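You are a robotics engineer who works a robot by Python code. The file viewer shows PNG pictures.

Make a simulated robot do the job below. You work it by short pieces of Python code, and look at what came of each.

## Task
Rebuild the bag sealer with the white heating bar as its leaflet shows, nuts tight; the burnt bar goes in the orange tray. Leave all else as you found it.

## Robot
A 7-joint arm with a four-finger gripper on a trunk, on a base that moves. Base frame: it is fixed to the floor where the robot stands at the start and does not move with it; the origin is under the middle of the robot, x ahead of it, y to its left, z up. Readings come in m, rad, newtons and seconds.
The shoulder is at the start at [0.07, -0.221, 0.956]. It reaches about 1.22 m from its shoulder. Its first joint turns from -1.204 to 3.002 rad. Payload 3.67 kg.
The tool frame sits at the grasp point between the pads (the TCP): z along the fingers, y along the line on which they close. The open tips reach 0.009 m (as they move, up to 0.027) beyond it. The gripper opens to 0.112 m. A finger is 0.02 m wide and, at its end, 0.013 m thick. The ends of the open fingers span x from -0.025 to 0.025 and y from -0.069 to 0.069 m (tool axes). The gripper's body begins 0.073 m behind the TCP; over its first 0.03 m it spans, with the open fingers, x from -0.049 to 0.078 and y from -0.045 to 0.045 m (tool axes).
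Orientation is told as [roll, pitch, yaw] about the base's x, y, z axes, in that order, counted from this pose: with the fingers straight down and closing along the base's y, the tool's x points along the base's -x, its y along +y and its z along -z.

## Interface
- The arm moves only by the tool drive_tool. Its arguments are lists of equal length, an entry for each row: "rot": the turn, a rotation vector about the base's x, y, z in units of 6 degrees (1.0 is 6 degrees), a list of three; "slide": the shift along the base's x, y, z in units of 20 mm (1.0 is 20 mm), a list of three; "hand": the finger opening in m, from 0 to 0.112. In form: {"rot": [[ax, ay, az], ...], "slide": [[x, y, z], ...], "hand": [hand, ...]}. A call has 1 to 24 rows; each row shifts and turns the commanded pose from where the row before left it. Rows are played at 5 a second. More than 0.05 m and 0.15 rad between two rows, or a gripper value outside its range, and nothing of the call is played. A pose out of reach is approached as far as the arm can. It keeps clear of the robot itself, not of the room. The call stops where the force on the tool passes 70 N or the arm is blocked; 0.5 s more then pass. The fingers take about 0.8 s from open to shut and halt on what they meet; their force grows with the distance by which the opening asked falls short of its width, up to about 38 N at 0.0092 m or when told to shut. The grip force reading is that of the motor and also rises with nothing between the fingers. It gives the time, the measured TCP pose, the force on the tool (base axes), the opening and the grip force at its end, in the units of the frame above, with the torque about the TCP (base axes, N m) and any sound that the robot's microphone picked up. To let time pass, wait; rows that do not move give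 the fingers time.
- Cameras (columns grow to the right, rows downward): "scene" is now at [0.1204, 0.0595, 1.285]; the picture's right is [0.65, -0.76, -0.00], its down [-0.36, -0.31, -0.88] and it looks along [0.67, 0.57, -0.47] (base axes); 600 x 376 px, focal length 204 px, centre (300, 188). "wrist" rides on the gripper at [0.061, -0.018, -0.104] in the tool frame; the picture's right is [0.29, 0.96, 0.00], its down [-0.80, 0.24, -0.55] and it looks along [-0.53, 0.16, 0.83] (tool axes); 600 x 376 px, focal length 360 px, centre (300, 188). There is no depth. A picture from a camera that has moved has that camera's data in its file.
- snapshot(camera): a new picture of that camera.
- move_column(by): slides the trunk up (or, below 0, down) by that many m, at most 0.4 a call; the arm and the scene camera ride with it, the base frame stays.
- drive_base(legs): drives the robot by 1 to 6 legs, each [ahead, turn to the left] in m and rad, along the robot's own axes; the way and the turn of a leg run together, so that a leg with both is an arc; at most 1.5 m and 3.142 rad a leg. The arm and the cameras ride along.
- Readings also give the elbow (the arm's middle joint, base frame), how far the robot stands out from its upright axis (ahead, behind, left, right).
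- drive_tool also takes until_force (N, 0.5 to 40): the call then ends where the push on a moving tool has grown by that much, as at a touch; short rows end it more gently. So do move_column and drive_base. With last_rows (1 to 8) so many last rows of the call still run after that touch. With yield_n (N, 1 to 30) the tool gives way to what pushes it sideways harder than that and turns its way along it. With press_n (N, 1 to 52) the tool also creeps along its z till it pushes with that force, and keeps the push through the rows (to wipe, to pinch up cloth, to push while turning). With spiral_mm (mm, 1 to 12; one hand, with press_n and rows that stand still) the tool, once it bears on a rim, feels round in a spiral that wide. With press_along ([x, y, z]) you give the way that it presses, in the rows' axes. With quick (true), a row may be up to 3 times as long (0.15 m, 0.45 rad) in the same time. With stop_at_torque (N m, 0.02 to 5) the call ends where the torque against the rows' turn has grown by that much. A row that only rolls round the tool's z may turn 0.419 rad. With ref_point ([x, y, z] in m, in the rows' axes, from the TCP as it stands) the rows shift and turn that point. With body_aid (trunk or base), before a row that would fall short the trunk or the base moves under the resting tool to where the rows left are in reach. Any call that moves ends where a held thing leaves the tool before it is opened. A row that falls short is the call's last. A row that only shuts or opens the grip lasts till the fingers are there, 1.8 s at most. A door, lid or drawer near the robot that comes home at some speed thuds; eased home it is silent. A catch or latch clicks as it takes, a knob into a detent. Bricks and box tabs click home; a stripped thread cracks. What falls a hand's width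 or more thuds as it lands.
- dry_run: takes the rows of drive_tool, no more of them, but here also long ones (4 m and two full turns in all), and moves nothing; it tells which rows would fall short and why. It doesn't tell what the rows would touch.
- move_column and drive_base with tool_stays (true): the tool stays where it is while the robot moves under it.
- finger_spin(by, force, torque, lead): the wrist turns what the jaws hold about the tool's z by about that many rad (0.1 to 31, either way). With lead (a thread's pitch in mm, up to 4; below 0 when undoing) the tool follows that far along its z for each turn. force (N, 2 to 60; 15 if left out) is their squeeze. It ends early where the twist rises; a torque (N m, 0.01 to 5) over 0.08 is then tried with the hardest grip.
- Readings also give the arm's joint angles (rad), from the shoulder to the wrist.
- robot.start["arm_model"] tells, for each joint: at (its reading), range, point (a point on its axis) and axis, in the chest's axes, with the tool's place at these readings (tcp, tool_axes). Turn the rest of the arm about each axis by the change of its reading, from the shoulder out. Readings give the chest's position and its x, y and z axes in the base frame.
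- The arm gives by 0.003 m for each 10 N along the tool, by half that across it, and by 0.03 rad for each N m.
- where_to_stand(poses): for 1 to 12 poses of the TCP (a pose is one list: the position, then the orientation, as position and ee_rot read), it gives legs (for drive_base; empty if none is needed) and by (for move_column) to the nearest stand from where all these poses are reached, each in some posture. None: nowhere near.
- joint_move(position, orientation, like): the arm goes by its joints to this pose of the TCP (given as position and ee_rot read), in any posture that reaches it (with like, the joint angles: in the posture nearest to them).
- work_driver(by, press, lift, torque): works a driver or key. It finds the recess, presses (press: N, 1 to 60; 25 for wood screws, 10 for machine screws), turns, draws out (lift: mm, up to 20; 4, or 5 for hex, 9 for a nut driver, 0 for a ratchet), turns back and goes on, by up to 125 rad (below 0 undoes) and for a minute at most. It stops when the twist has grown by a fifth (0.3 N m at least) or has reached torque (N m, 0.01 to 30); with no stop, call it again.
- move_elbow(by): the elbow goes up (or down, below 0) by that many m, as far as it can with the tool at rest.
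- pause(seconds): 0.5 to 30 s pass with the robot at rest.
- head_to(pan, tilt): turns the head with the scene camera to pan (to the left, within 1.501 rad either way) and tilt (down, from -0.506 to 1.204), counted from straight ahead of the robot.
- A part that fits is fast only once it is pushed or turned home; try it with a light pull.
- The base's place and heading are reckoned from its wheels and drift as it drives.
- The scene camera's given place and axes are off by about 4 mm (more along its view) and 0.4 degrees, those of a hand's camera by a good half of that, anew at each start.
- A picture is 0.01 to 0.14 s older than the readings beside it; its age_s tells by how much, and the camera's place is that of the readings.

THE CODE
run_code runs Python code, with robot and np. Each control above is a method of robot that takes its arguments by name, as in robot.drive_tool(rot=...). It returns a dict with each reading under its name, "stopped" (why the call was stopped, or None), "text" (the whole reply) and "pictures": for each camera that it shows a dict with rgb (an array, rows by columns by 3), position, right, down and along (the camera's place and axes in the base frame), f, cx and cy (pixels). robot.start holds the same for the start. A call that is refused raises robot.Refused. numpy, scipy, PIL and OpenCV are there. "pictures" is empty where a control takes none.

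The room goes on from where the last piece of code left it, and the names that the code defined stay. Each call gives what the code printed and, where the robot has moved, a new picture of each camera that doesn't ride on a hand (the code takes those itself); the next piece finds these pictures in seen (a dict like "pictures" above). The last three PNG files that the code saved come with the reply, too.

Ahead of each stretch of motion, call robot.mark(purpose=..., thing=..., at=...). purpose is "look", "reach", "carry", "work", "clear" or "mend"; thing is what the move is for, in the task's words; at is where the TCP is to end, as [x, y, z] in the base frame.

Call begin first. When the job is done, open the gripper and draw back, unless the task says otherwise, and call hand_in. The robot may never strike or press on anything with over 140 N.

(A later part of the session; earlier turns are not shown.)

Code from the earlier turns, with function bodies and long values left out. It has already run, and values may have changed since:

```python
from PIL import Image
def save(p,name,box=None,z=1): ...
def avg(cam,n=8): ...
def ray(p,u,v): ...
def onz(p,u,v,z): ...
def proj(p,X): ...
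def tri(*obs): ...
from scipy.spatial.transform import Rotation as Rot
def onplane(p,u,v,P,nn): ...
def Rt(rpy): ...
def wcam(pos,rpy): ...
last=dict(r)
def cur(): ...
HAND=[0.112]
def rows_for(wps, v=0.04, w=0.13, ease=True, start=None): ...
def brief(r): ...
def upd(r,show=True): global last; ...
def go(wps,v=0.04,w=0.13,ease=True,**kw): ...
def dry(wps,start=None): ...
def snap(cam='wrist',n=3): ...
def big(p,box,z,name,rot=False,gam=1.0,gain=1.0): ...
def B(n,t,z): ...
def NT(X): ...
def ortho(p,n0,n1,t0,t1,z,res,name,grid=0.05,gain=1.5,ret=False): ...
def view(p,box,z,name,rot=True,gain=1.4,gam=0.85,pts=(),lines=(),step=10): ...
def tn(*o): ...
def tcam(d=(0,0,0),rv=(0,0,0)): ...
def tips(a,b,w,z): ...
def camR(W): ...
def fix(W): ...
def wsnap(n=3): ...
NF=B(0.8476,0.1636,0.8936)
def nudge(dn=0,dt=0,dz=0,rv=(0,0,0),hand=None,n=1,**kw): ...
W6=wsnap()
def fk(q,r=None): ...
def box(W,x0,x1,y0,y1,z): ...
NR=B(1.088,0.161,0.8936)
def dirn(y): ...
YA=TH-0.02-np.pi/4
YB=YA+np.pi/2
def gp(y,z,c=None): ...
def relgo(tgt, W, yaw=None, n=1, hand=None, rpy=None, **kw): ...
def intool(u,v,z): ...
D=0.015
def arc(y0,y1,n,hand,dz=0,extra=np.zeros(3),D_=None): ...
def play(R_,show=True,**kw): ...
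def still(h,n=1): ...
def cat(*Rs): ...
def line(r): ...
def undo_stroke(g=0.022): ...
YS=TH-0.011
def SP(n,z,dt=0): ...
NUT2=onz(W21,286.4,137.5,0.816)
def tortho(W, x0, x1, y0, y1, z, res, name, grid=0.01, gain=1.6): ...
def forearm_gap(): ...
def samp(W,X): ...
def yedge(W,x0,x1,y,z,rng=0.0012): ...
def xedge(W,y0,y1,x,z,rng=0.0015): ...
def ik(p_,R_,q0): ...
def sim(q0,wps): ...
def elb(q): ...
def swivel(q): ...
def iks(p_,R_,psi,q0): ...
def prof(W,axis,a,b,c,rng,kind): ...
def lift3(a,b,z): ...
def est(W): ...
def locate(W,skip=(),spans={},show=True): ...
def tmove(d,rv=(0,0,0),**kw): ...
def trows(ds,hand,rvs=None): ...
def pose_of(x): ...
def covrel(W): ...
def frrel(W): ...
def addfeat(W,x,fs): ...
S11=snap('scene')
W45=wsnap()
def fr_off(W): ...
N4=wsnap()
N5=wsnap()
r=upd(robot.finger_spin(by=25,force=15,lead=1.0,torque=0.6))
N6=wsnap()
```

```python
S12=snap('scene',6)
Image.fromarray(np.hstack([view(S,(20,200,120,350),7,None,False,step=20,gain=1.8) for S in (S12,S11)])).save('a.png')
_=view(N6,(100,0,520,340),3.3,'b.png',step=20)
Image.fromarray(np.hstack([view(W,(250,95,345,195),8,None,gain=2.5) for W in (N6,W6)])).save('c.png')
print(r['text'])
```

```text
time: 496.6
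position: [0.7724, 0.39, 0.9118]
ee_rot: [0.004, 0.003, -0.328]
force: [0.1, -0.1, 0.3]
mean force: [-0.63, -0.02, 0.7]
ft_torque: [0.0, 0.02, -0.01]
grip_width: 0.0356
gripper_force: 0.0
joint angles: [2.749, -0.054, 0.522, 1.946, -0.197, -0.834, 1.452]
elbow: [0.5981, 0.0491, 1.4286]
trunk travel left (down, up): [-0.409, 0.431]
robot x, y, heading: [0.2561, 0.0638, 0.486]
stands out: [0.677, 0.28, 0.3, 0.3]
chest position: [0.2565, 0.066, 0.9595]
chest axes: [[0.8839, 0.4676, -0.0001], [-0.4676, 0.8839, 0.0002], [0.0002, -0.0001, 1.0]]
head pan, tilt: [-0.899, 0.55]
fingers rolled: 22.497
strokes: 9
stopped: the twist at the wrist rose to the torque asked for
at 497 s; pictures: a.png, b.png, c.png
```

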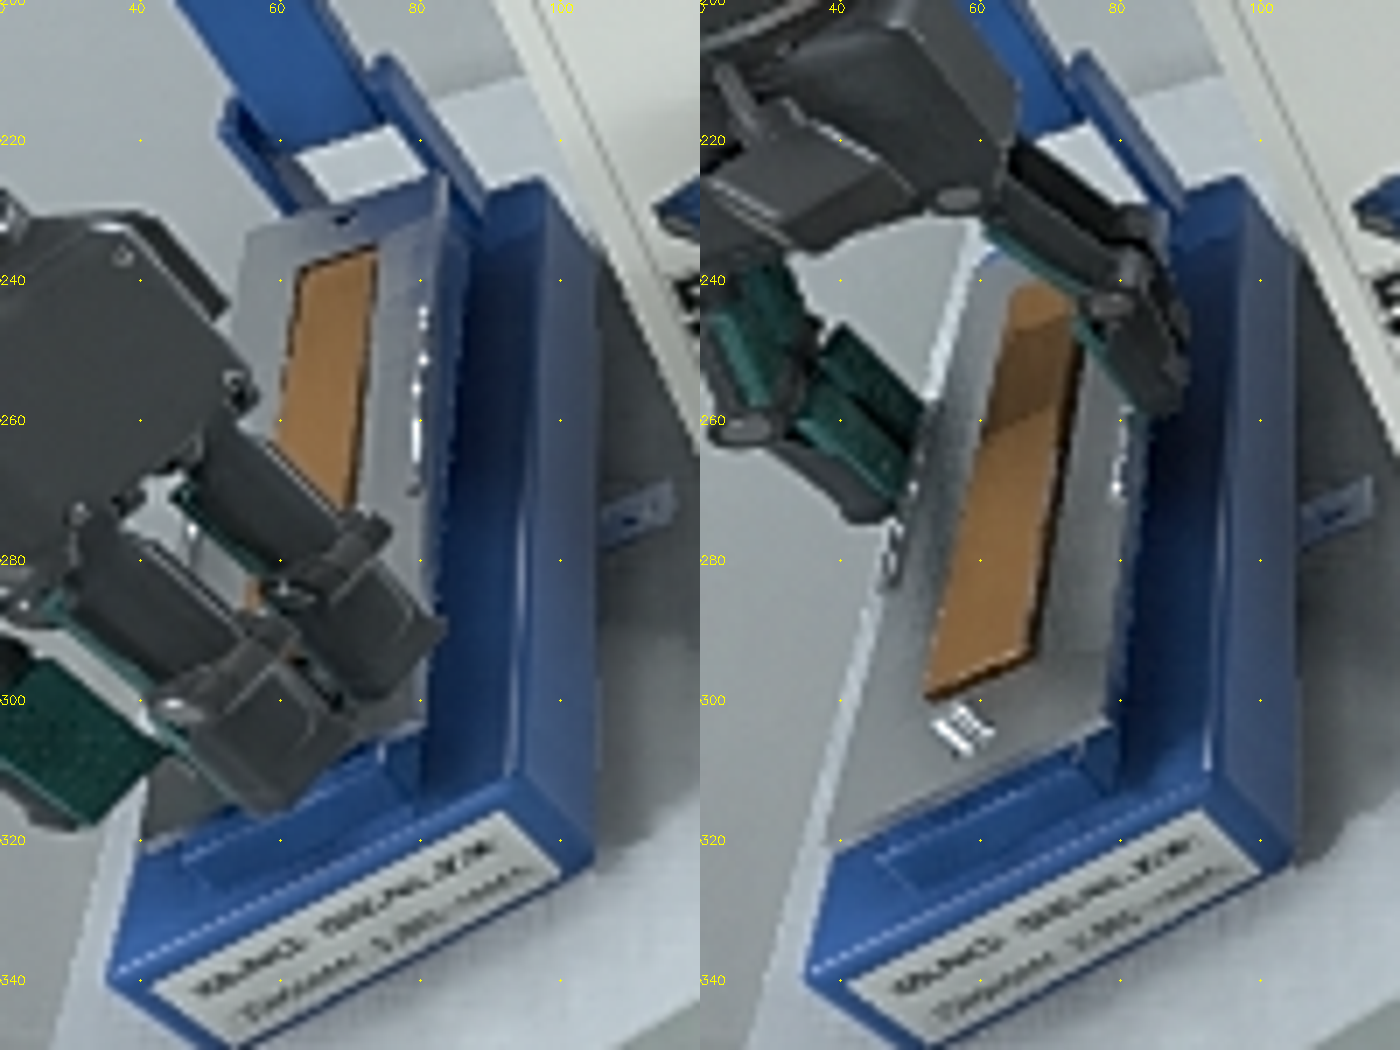

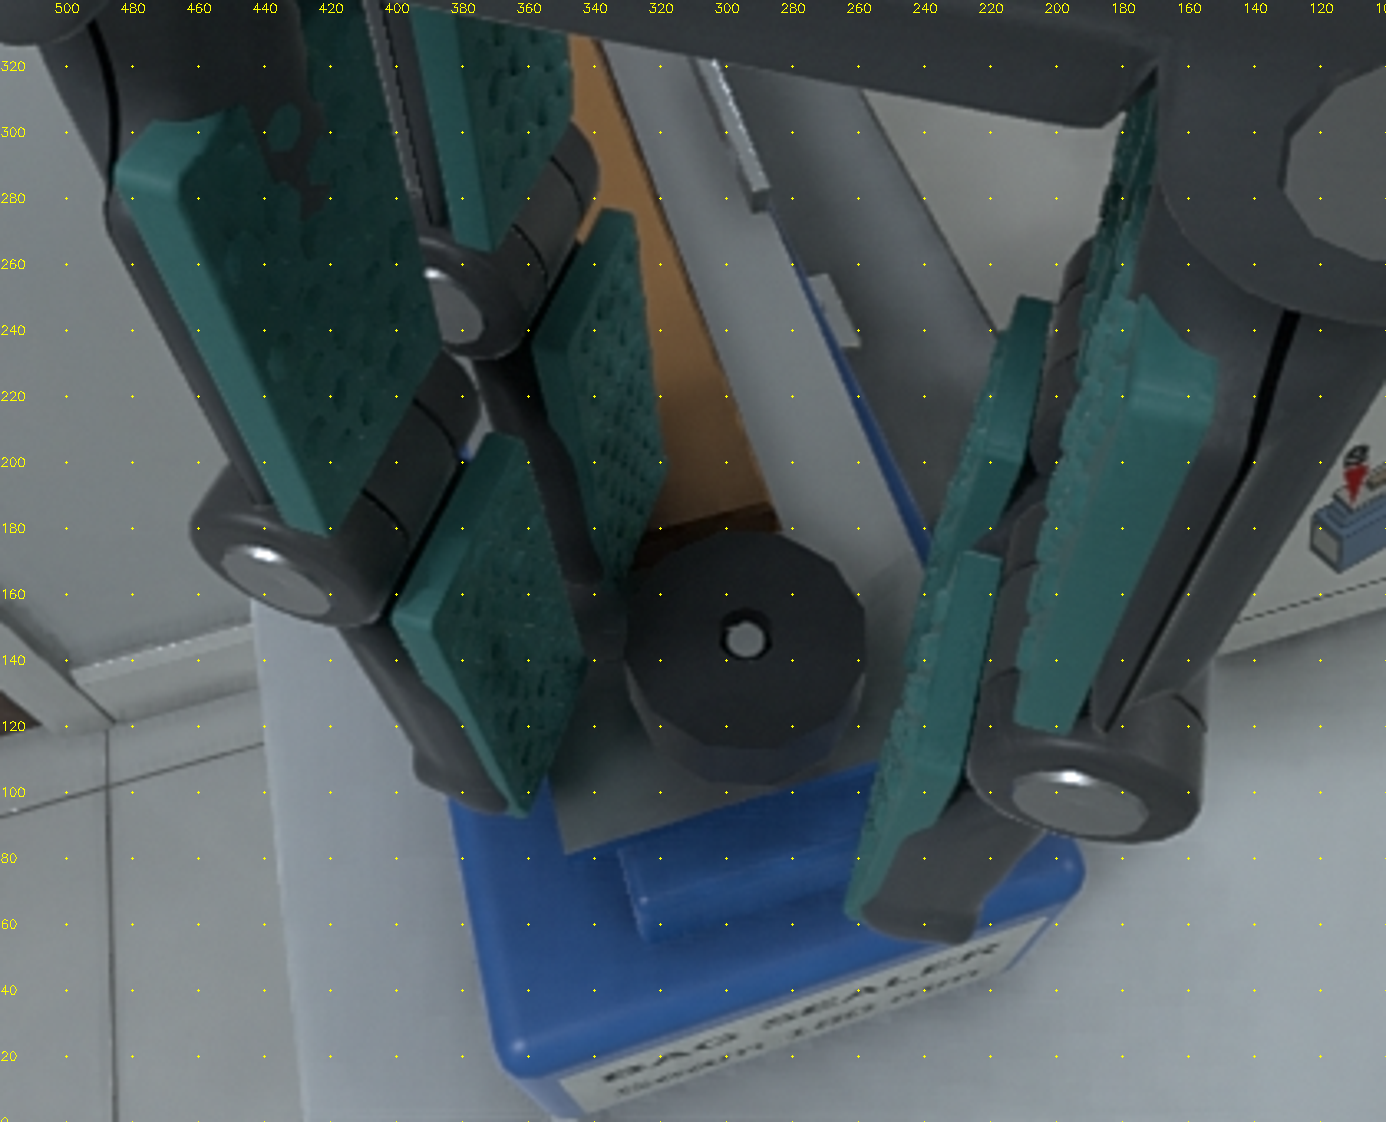

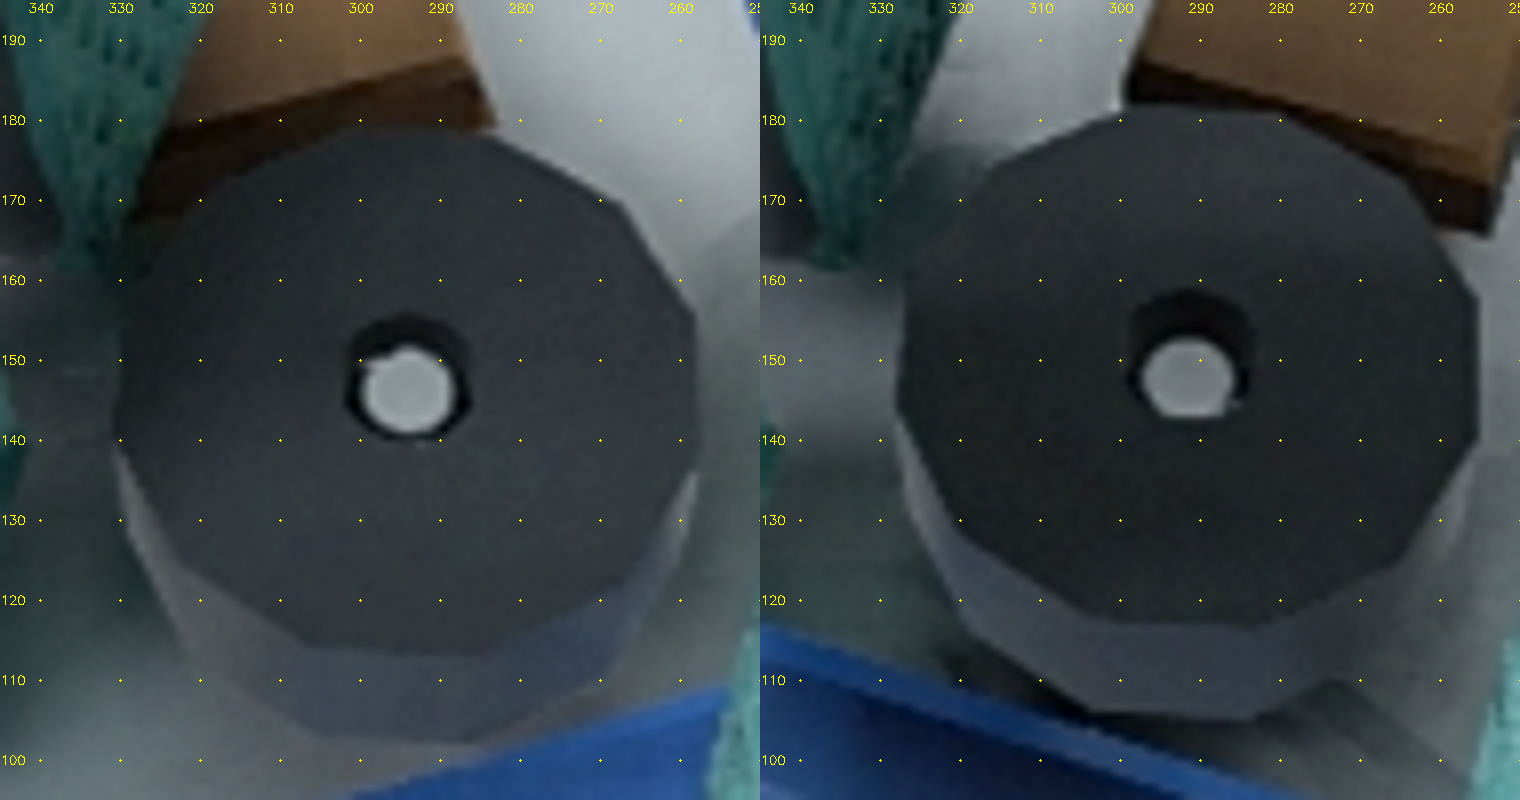

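```python
import inspect
print(last.keys())
print(last['text'])
W=wsnap()
```

```text
dict_keys(['stopped', 'text', 'time', 'position', 'ee_rot', 'force', 'mean force', 'ft_torque', 'grip_width', 'gripper_force', 'joint angles', 'elbow', 'trunk travel left (down, up)', 'robot x, y, heading', 'stands out', 'chest position', 'chest axes', 'head pan, tilt', 'fingers rolled', 'strokes', 'pictures'])
time: 496.6
position: [0.7724, 0.39, 0.9118]
ee_rot: [0.004, 0.003, -0.328]
force: [0.1, -0.1, 0.3]
mean force: [-0.63, -0.02, 0.7]
ft_torque: [0.0, 0.02, -0.01]
grip_width: 0.0356
gripper_force: 0.0
joint angles: [2.749, -0.054, 0.522, 1.946, -0.197, -0.834, 1.452]
elbow: [0.5981, 0.0491, 1.4286]
trunk travel left (down, up): [-0.409, 0.431]
robot x, y, heading: [0.2561, 0.0638, 0.486]
stands out: [0.677, 0.28, 0.3, 0.3]
chest position: [0.2565, 0.066, 0.9595]
chest axes: [[0.8839, 0.4676, -0.0001], [-0.4676, 0.8839, 0.0002], [0.0002, -0.0001, 1.0]]
head pan, tilt: [-0.899, 0.55]
fingers rolled: 22.497
strokes: 9
stopped: the twist at the wrist rose to the torque asked for
tc [0.8484 0.1649 0.9116] [ 0.0043  0.0022 -0.3279]
at 497 s; pictures: none, as the robot has not moved
```

```python
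Image.fromarray(np.asarray(W['rgb']).astype('uint8')).resize((1200,752),Image.BICUBIC).save('w.png')
S=snap('scene')
view(S,(20,200,120,350),7,'s.png',rot=False,step=20)
print(YA,YB,D,NT(NR),NT(NF),NT(NUT2))
```

```text
-0.5273981633974483 1.0433981633974483 0.015 [1.088  0.161  0.8936] [0.8476 0.1636 0.8936] [ 0.8048 -0.047   0.816 ]
at 497 s; pictures: w.png, s.png
```

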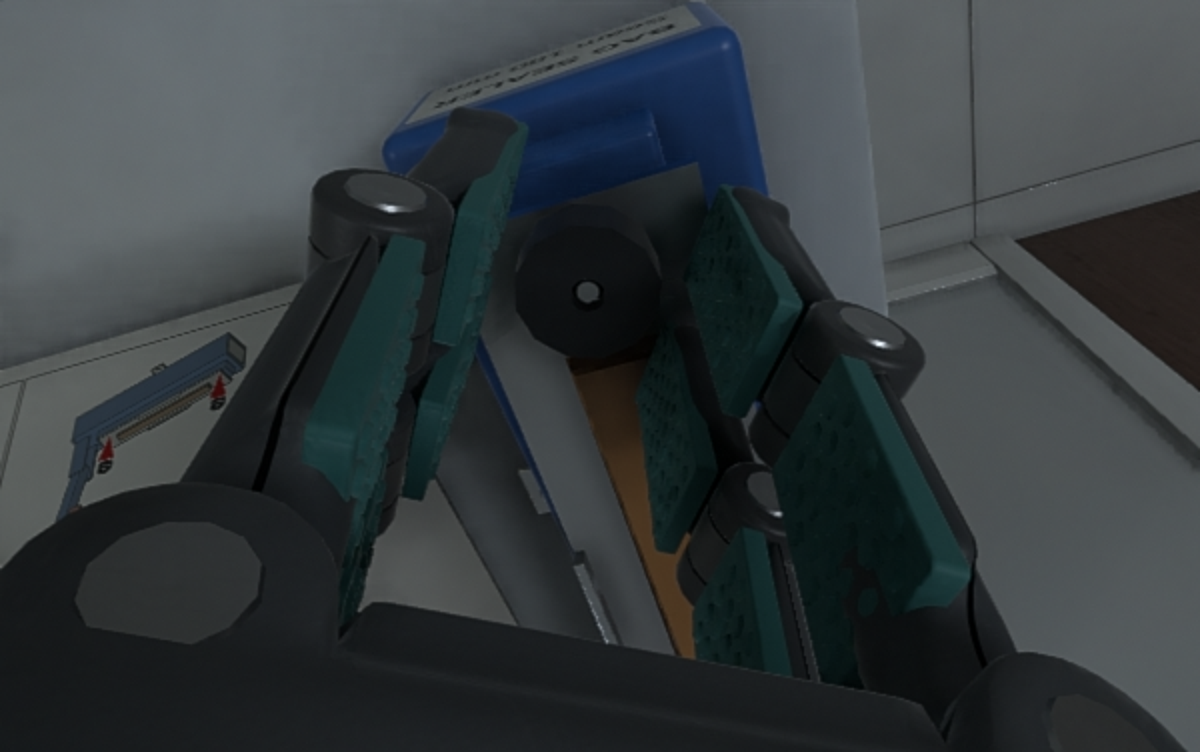

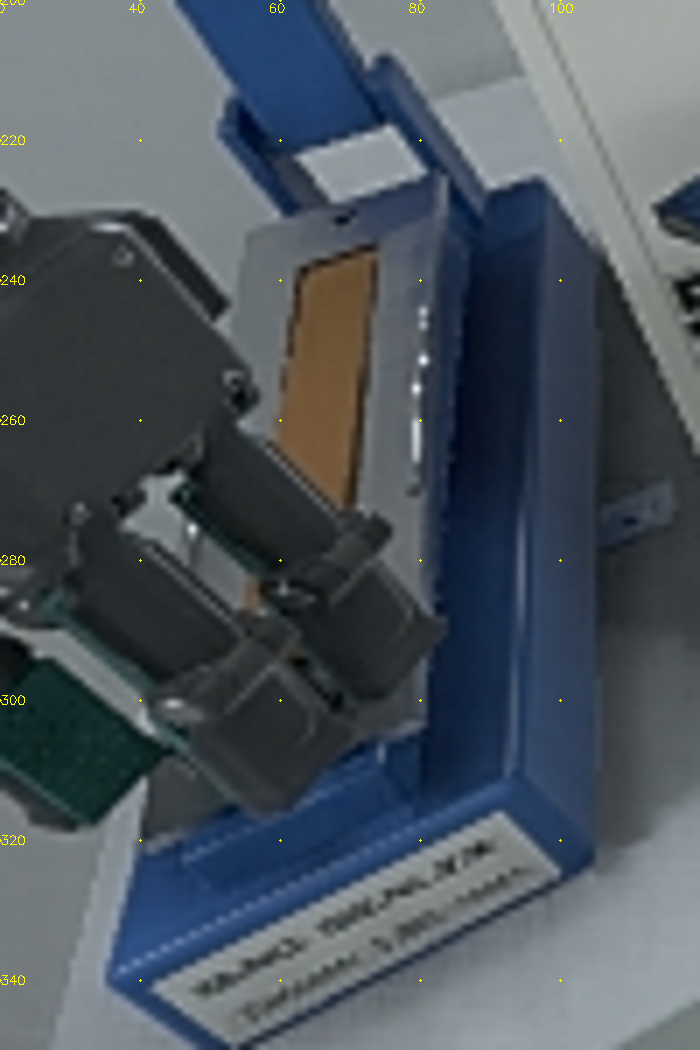

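```python
robot.mark(purpose="mend",thing="front nut",at=[float(x) for x in last['position']])
r=upd(robot.finger_spin(by=-9.4,force=20,torque=1.5,lead=-1.0))
HAND[0]=r['grip_width']
print(NT(r['position']))
W=wsnap()
Image.fromarray(np.asarray(W['rgb']).astype('uint8')).resize((1200,752),Image.BICUBIC).save('w.png')
S=snap('scene')
view(S,(20,200,120,350),7,'s.png',rot=False,step=20)
```

```text
{'stopped': None, 'time': 518.2, 'position': [0.7707, 0.391, 0.9151], 'ee_rot': [0.0, -0.001, 2.811], 'force': [0.4, -0.7, 0.2], 'ft_torque': [0.03, -0.04, 0.03], 'grip_width': 0.0377, 'gripper_force': 0.1, 'joint angles': [2.513, 0.243, 0.841, 1.941, -0.723, -1.031, -1.23]}
  > mean force: [-0.14, -0.14, -3.42]
  > fingers rolled: -9.407
  > strokes: 4
[0.8484 0.1645 0.9151]
tc [0.8487 0.165  0.9146] [-0.0001 -0.0011  2.8092]
at 518 s; pictures: scene, w.png, s.png
```

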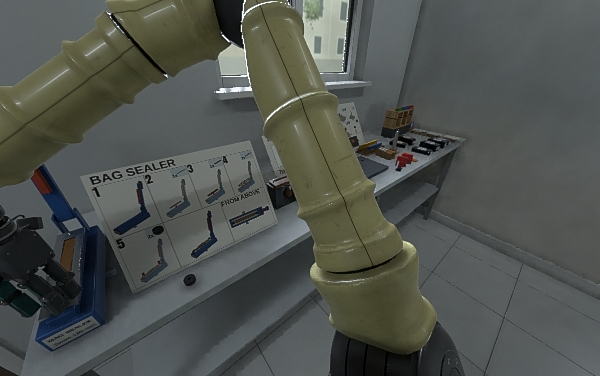

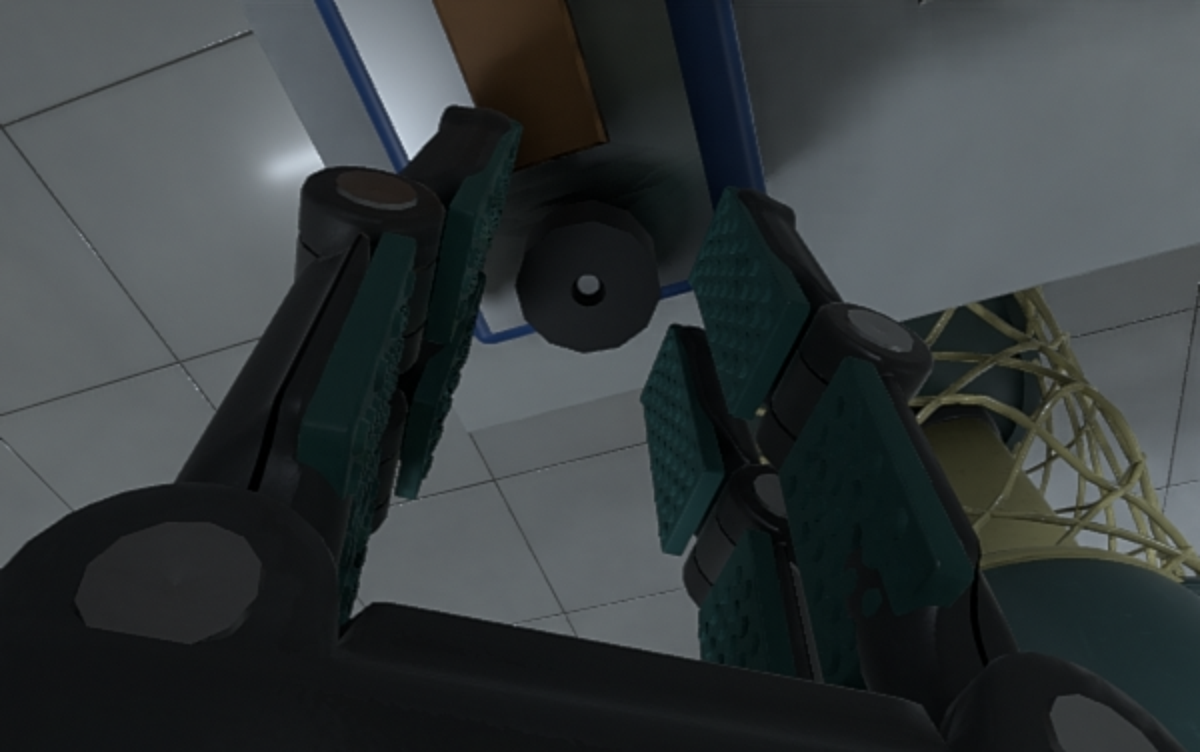

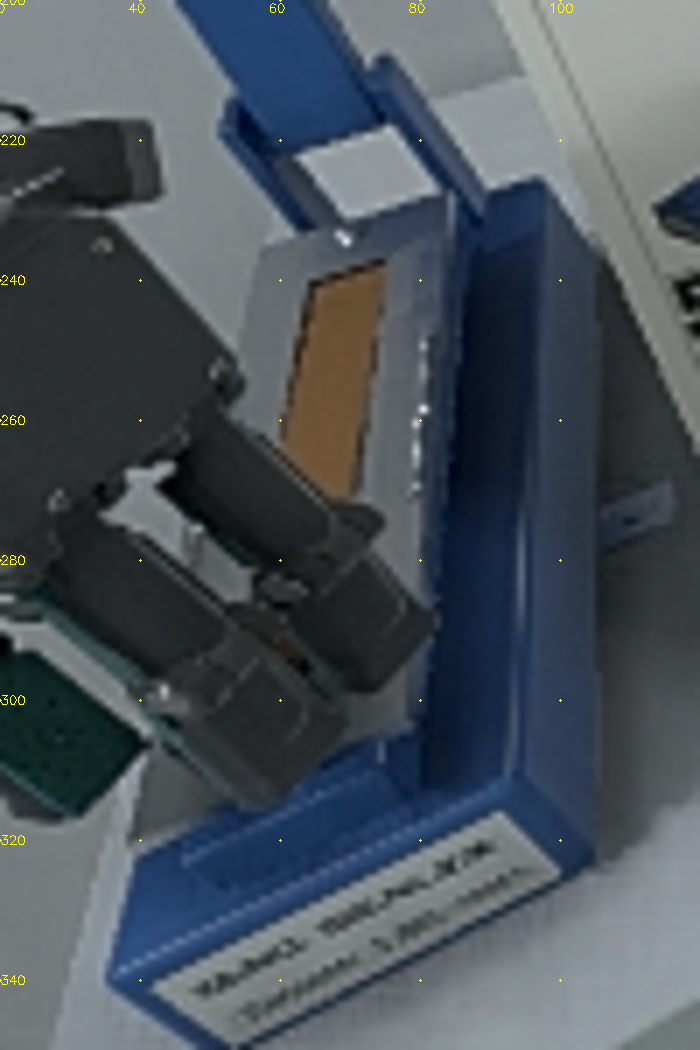

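```python
W50=W;S12=S
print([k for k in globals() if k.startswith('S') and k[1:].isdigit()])
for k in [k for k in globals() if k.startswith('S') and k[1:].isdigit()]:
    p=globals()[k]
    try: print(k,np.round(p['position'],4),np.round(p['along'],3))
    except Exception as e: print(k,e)
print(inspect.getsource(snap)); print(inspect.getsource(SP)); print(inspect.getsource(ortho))
a=view(S11,(45,215,100,265),12,None,rot=False,step=10)
b=view(S12,(45,215,100,265),12,None,rot=False,step=10)
Image.fromarray(np.hstack([a,b])).save('s.png')
a=view(W,(255,100,335,185),8,None,rot=False,gain=3)
b=view(W6,(255,100,335,185),8,None,rot=False,gain=3)
Image.fromarray(np.hstack([a,b])).save('w.png')
```

```text
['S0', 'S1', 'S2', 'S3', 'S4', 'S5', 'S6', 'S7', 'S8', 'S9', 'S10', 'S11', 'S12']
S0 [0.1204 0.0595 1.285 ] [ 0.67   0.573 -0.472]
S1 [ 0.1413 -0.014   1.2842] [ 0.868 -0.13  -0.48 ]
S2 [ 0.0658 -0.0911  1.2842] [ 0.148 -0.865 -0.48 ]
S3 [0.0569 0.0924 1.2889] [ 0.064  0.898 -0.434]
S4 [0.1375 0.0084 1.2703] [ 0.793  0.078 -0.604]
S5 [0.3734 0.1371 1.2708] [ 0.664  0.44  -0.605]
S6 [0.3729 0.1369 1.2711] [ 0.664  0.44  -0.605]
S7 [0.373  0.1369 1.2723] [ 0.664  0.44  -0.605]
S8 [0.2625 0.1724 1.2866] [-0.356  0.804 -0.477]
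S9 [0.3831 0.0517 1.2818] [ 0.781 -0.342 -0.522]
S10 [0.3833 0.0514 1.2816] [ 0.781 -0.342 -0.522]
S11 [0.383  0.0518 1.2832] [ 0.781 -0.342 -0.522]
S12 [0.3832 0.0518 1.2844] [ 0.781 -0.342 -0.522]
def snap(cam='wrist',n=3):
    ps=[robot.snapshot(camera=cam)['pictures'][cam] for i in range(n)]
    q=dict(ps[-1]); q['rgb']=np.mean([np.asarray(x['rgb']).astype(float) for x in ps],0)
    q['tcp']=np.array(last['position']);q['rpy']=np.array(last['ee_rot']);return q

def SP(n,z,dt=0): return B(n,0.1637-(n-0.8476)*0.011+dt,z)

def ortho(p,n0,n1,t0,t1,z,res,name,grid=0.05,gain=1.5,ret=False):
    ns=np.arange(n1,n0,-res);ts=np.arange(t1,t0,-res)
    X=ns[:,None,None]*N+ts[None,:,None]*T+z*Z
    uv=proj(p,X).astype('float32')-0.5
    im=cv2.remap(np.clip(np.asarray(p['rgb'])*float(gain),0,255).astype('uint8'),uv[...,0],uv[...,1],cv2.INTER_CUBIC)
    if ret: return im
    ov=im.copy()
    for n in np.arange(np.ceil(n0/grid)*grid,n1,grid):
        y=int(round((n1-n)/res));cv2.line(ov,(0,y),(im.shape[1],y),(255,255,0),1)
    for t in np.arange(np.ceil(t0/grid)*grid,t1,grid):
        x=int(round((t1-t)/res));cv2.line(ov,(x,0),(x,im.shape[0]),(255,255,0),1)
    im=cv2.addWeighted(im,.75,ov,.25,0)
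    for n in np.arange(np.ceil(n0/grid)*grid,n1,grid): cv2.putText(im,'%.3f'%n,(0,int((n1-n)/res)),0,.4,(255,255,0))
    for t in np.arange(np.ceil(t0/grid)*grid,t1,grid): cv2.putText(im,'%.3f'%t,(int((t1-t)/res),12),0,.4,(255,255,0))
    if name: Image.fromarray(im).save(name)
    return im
at 518 s; pictures: s.png, w.png
```

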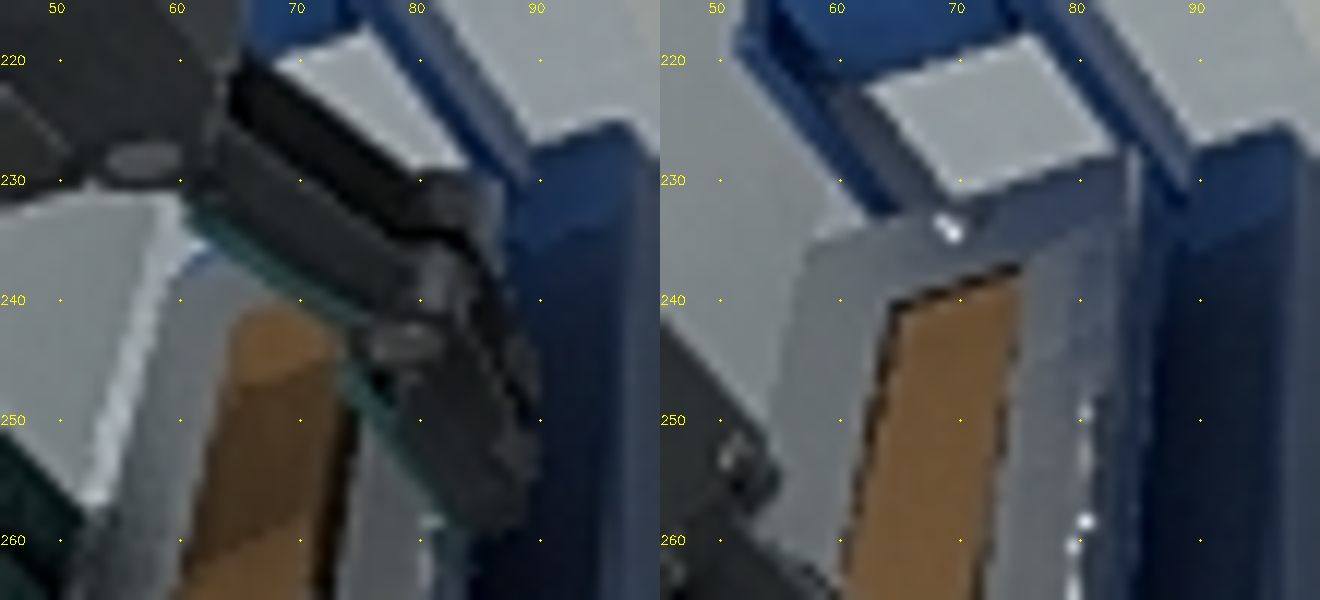

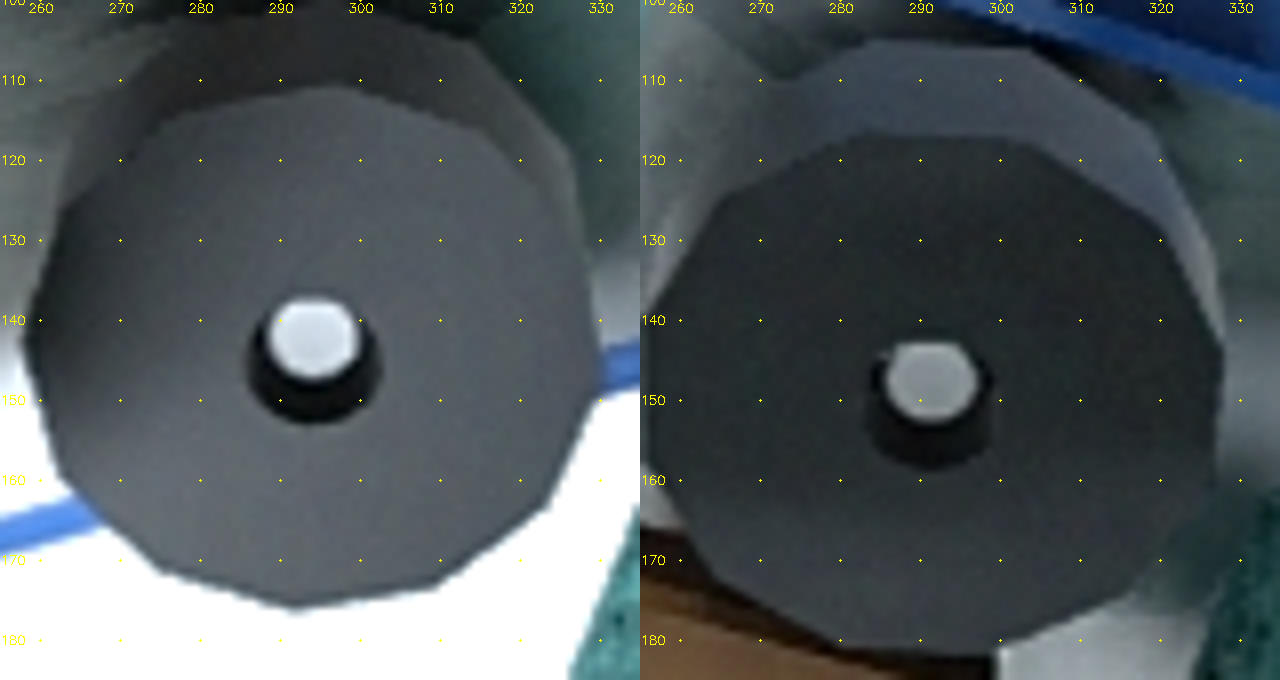

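```python
robot.mark(purpose="mend",thing="front nut",at=[float(x) for x in last['position']])
r=upd(robot.finger_spin(by=-8.4,force=20,lead=-1.0))
HAND[0]=r['grip_width']
print(NT(r['position']))
W=wsnap();W51=W
S=snap('scene');S13=S
a=view(S11,(45,215,100,265),8,None,rot=False,step=10)
b=view(S12,(45,215,100,265),8,None,rot=False,step=10)
c=view(S13,(45,215,100,265),8,None,rot=False,step=10)
Image.fromarray(np.hstack([a,b,c])).save('s.png')
a=view(W,(255,95,335,185),8,None,rot=False,gain=3)
b=view(W6,(255,95,335,185),8,None,rot=False,gain=3)
Image.fromarray(np.hstack([a,b])).save('w.png')
Image.fromarray(np.asarray(W['rgb']).astype('uint8')).resize((1200,752),Image.BICUBIC).save('w2.png')
```

```text
{'stopped': None, 'time': 544.0, 'position': [0.7707, 0.3912, 0.9166], 'ee_rot': [0.014, 0.012, 1.805], 'force': [-0.5, 0.0, -0.1], 'ft_torque': [0.0, -0.03, 0.0], 'grip_width': 0.0356, 'gripper_force': 0.0, 'joint angles': [2.724, -0.017, 0.56, 1.929, -0.264, -0.883, -0.62]}
  > mean force: [1.06, -0.14, -0.77]
  > fingers rolled: -8.395
  > strokes: 5
[0.8485 0.1647 0.9166]
tc [0.8472 0.1645 0.9173] [0.0144 0.0137 1.8033]
at 544 s; pictures: scene, s.png, w.png, w2.png
```

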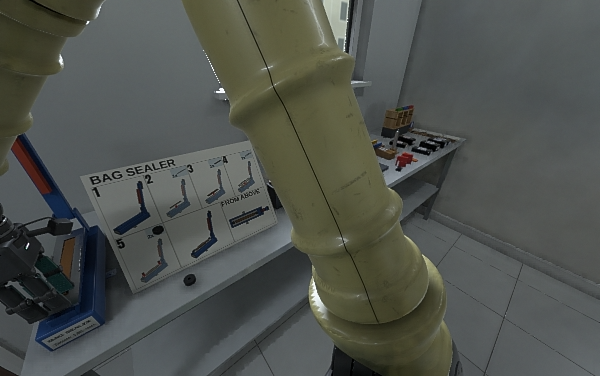

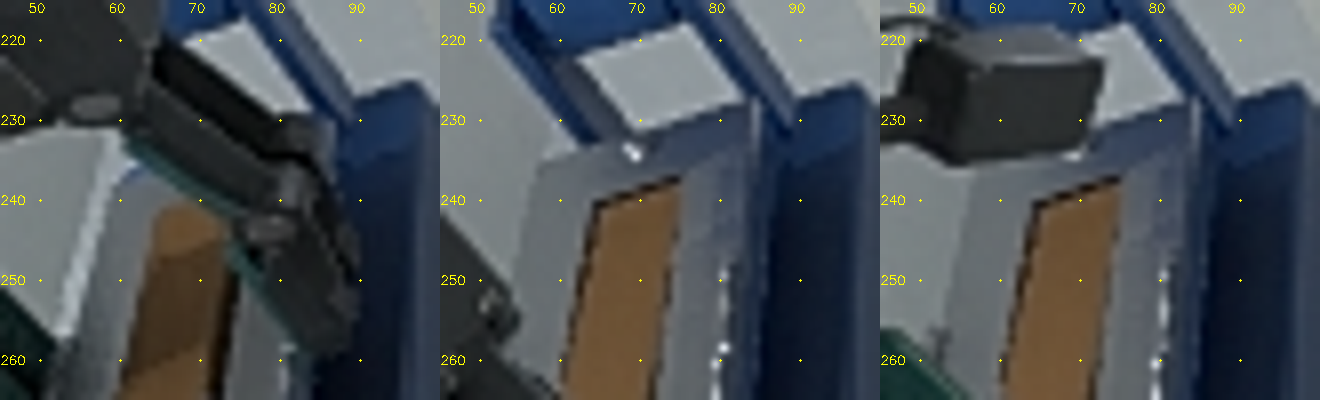

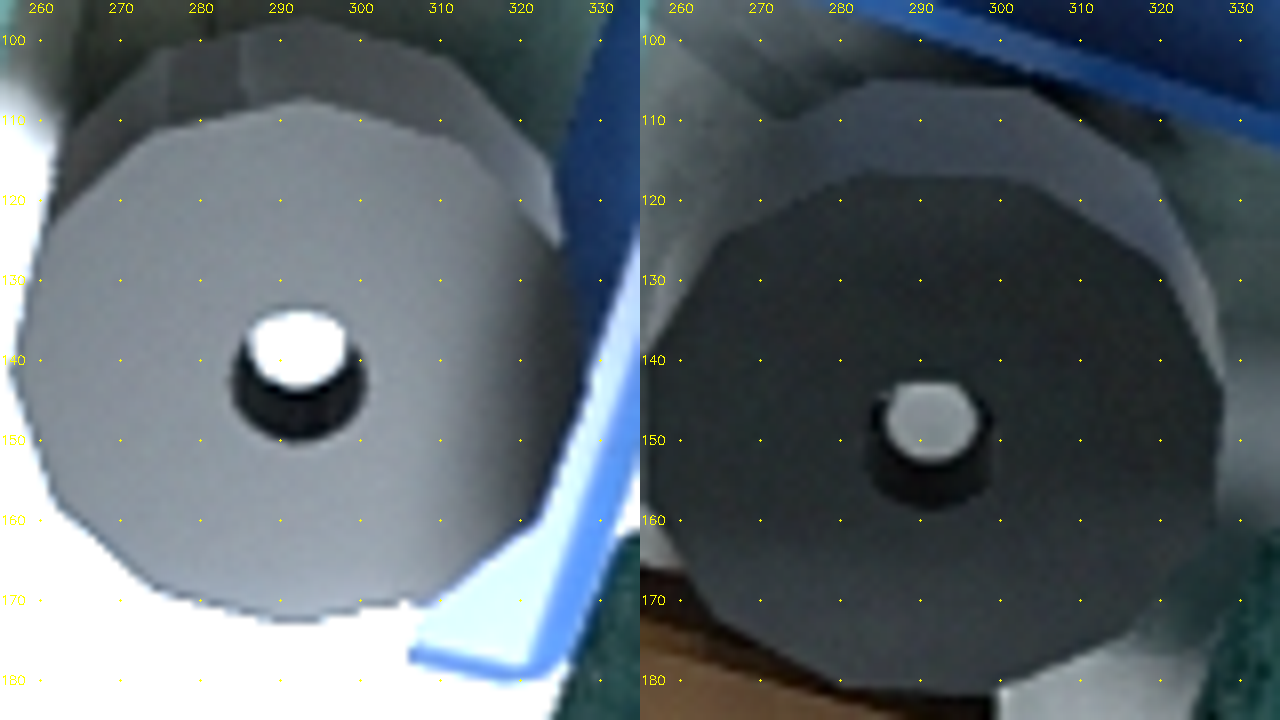

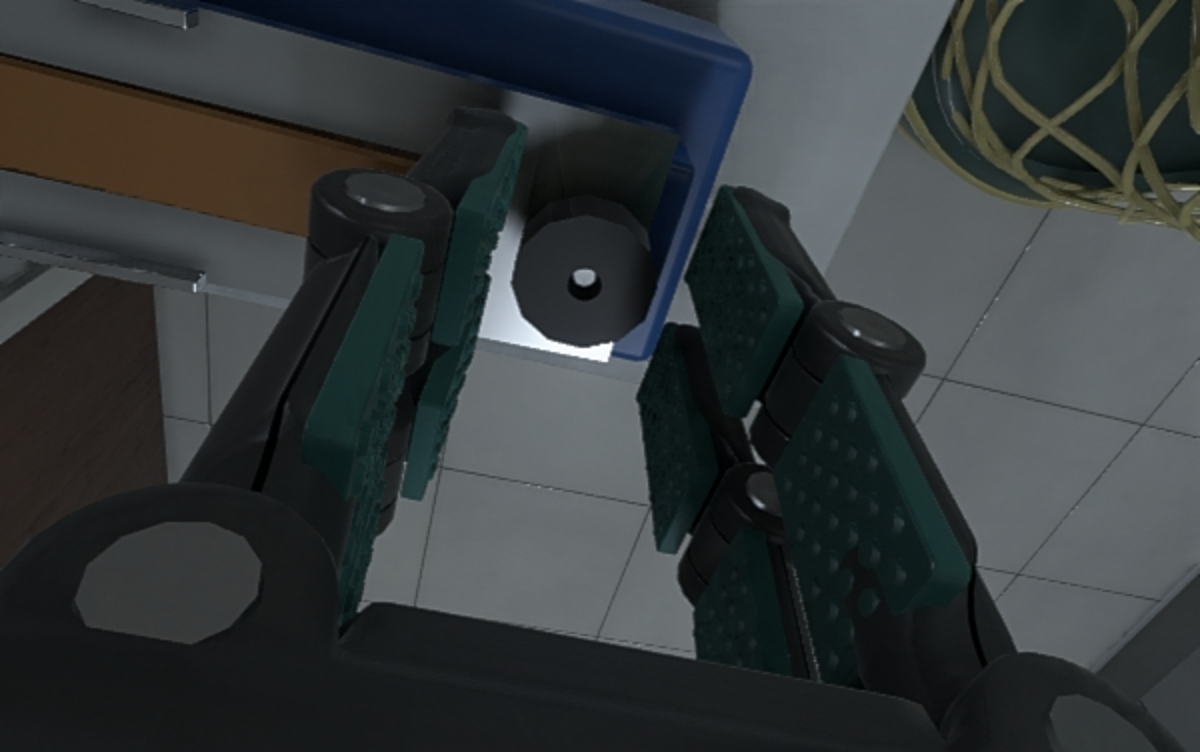

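```python
print(swivel(last['joint angles']), last['elbow'], forearm_gap())
for k in ['W45','W22','W46','W17','W44','W21','W23']:
    w=globals()[k]; print(k,NT(w['tc']),w['rpy'],w['grip'] if 'grip' in w else None)
im=np.vstack([np.hstack([view(globals()[k],(0,0,600,376),1.2,None,step=100) for k in ks]) for ks in (['W45','W22'],['W46','W44'])])
Image.fromarray(im).save('a.png')
dry([(SP(0.8485,0.945),(0,0,1.7),None),(SP(1.03,0.95),(0,0,YS),None)])
```

```text
0.21121994857568274 [0.6168, 0.0354, 1.4216] 0.19996746488692616
W45 [0.9877 0.1624 0.9342] [0.004 0.    0.265] 0.0636
W22 [0.9892 0.1624 0.9355] [-0.003  0.     0.268] 0.0663
W46 [0.8613 0.1632 0.9522] [-0.004  0.     0.275] 0.0459
W17 [1.0775 0.1719 0.9125] [ 0.005  0.005 -0.53 ] 0.0278
W44 [ 0.8135 -0.4396  0.829 ] [ 0.003 -0.001  1.856] 0.0615
W21 [ 0.7902 -0.0471  0.8743] [0.    0.004 0.276] 0.0391
W23 [0.9905 0.1608 0.8976] [-0.001  0.     0.268] 0.0632
every row is in reach
at 544 s; pictures: scene, a.png
```

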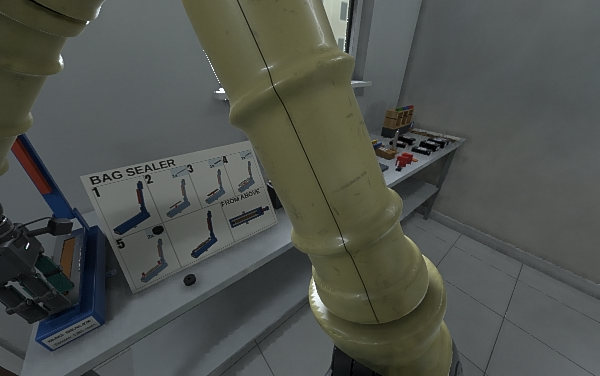

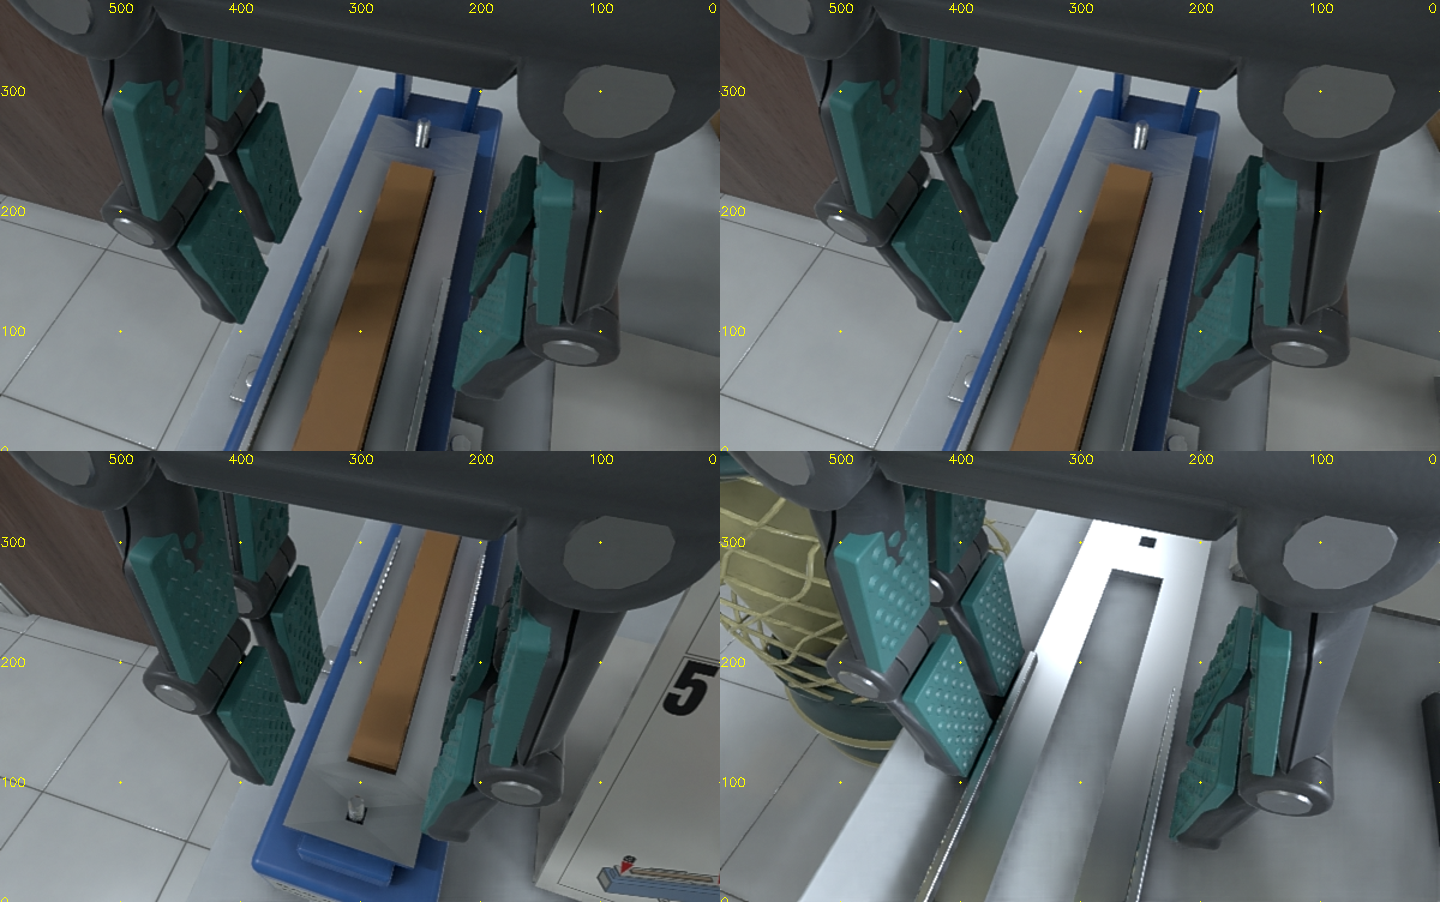

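```python
tgt=SP(1.04,0.935)
robot.mark(purpose="mend",thing="frame",at=tgt.tolist())
r=go([(SP(0.8495,0.945),(0,0,1.55),None),(SP(0.96,0.95),(0,0,YS+0.15),None),(tgt,(0,0,YS),0.03)],v=0.03)
print(NT(r['position']),forearm_gap(),swivel(last['joint angles']))
W=wsnap();W52=W
view(W,(150,60,450,340),3.4,'w.png',step=50)
S=snap('scene')
```

```text
{'stopped': None, 'time': 547.6, 'position': [0.9543, 0.4403, 0.9353], 'ee_rot': [-0.006, 0.003, 0.268], 'force': [0.0, -0.6, -0.1], 'ft_torque': [-0.02, 0.0, 0.01], 'grip_width': 0.0295, 'gripper_force': 0.1, 'joint angles': [2.562, -0.197, 0.223, 1.489, 0.042, -1.052, 0.492]}
  > joints allow a turn about the tool's z of: [0.175, -4.189]
[1.0385 0.1615 0.9353] 0.1331645319805426 -0.04099721432443904
tc [1.0394 0.1613 0.936 ] [-0.0059  0.0052  0.2679]
at 548 s; pictures: scene, w.png
```

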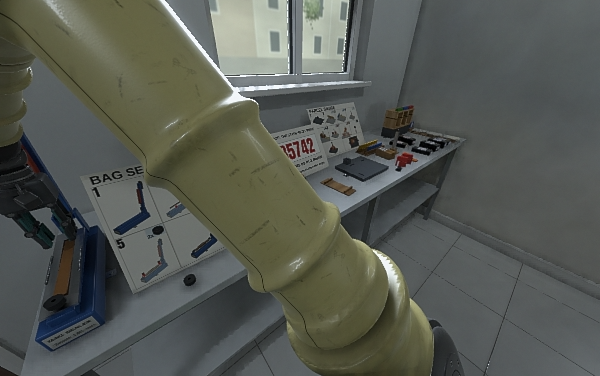

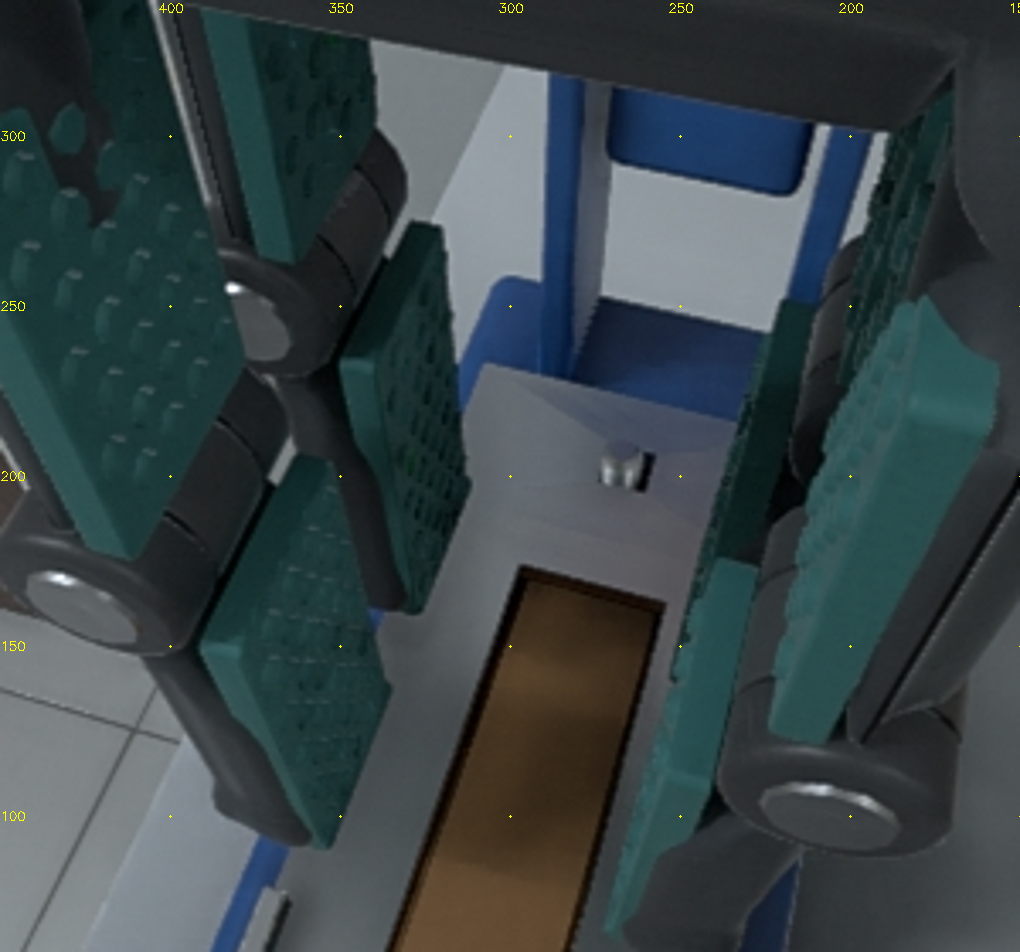

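```python
view(W,(235,140,315,240),10,'w.png',step=10,gain=1.6)
ims=[ortho(W,1.03,1.115,0.125,0.2,z,0.00016,None,grid=0.01,gain=1.6) for z in (0.884,)]
ims.append(ortho(W45,1.03,1.115,0.125,0.2,0.877,0.00016,None,grid=0.01,gain=1.6))
ims.append(ortho(W45,1.03,1.115,0.125,0.2,0.883,0.00016,None,grid=0.01,gain=1.6))
Image.fromarray(np.hstack(ims)).save('o.png')
view(S,(20,200,120,350),7,'s.png',rot=False,step=20)
```

```text
at 548 s; pictures: w.png, o.png, s.png
```

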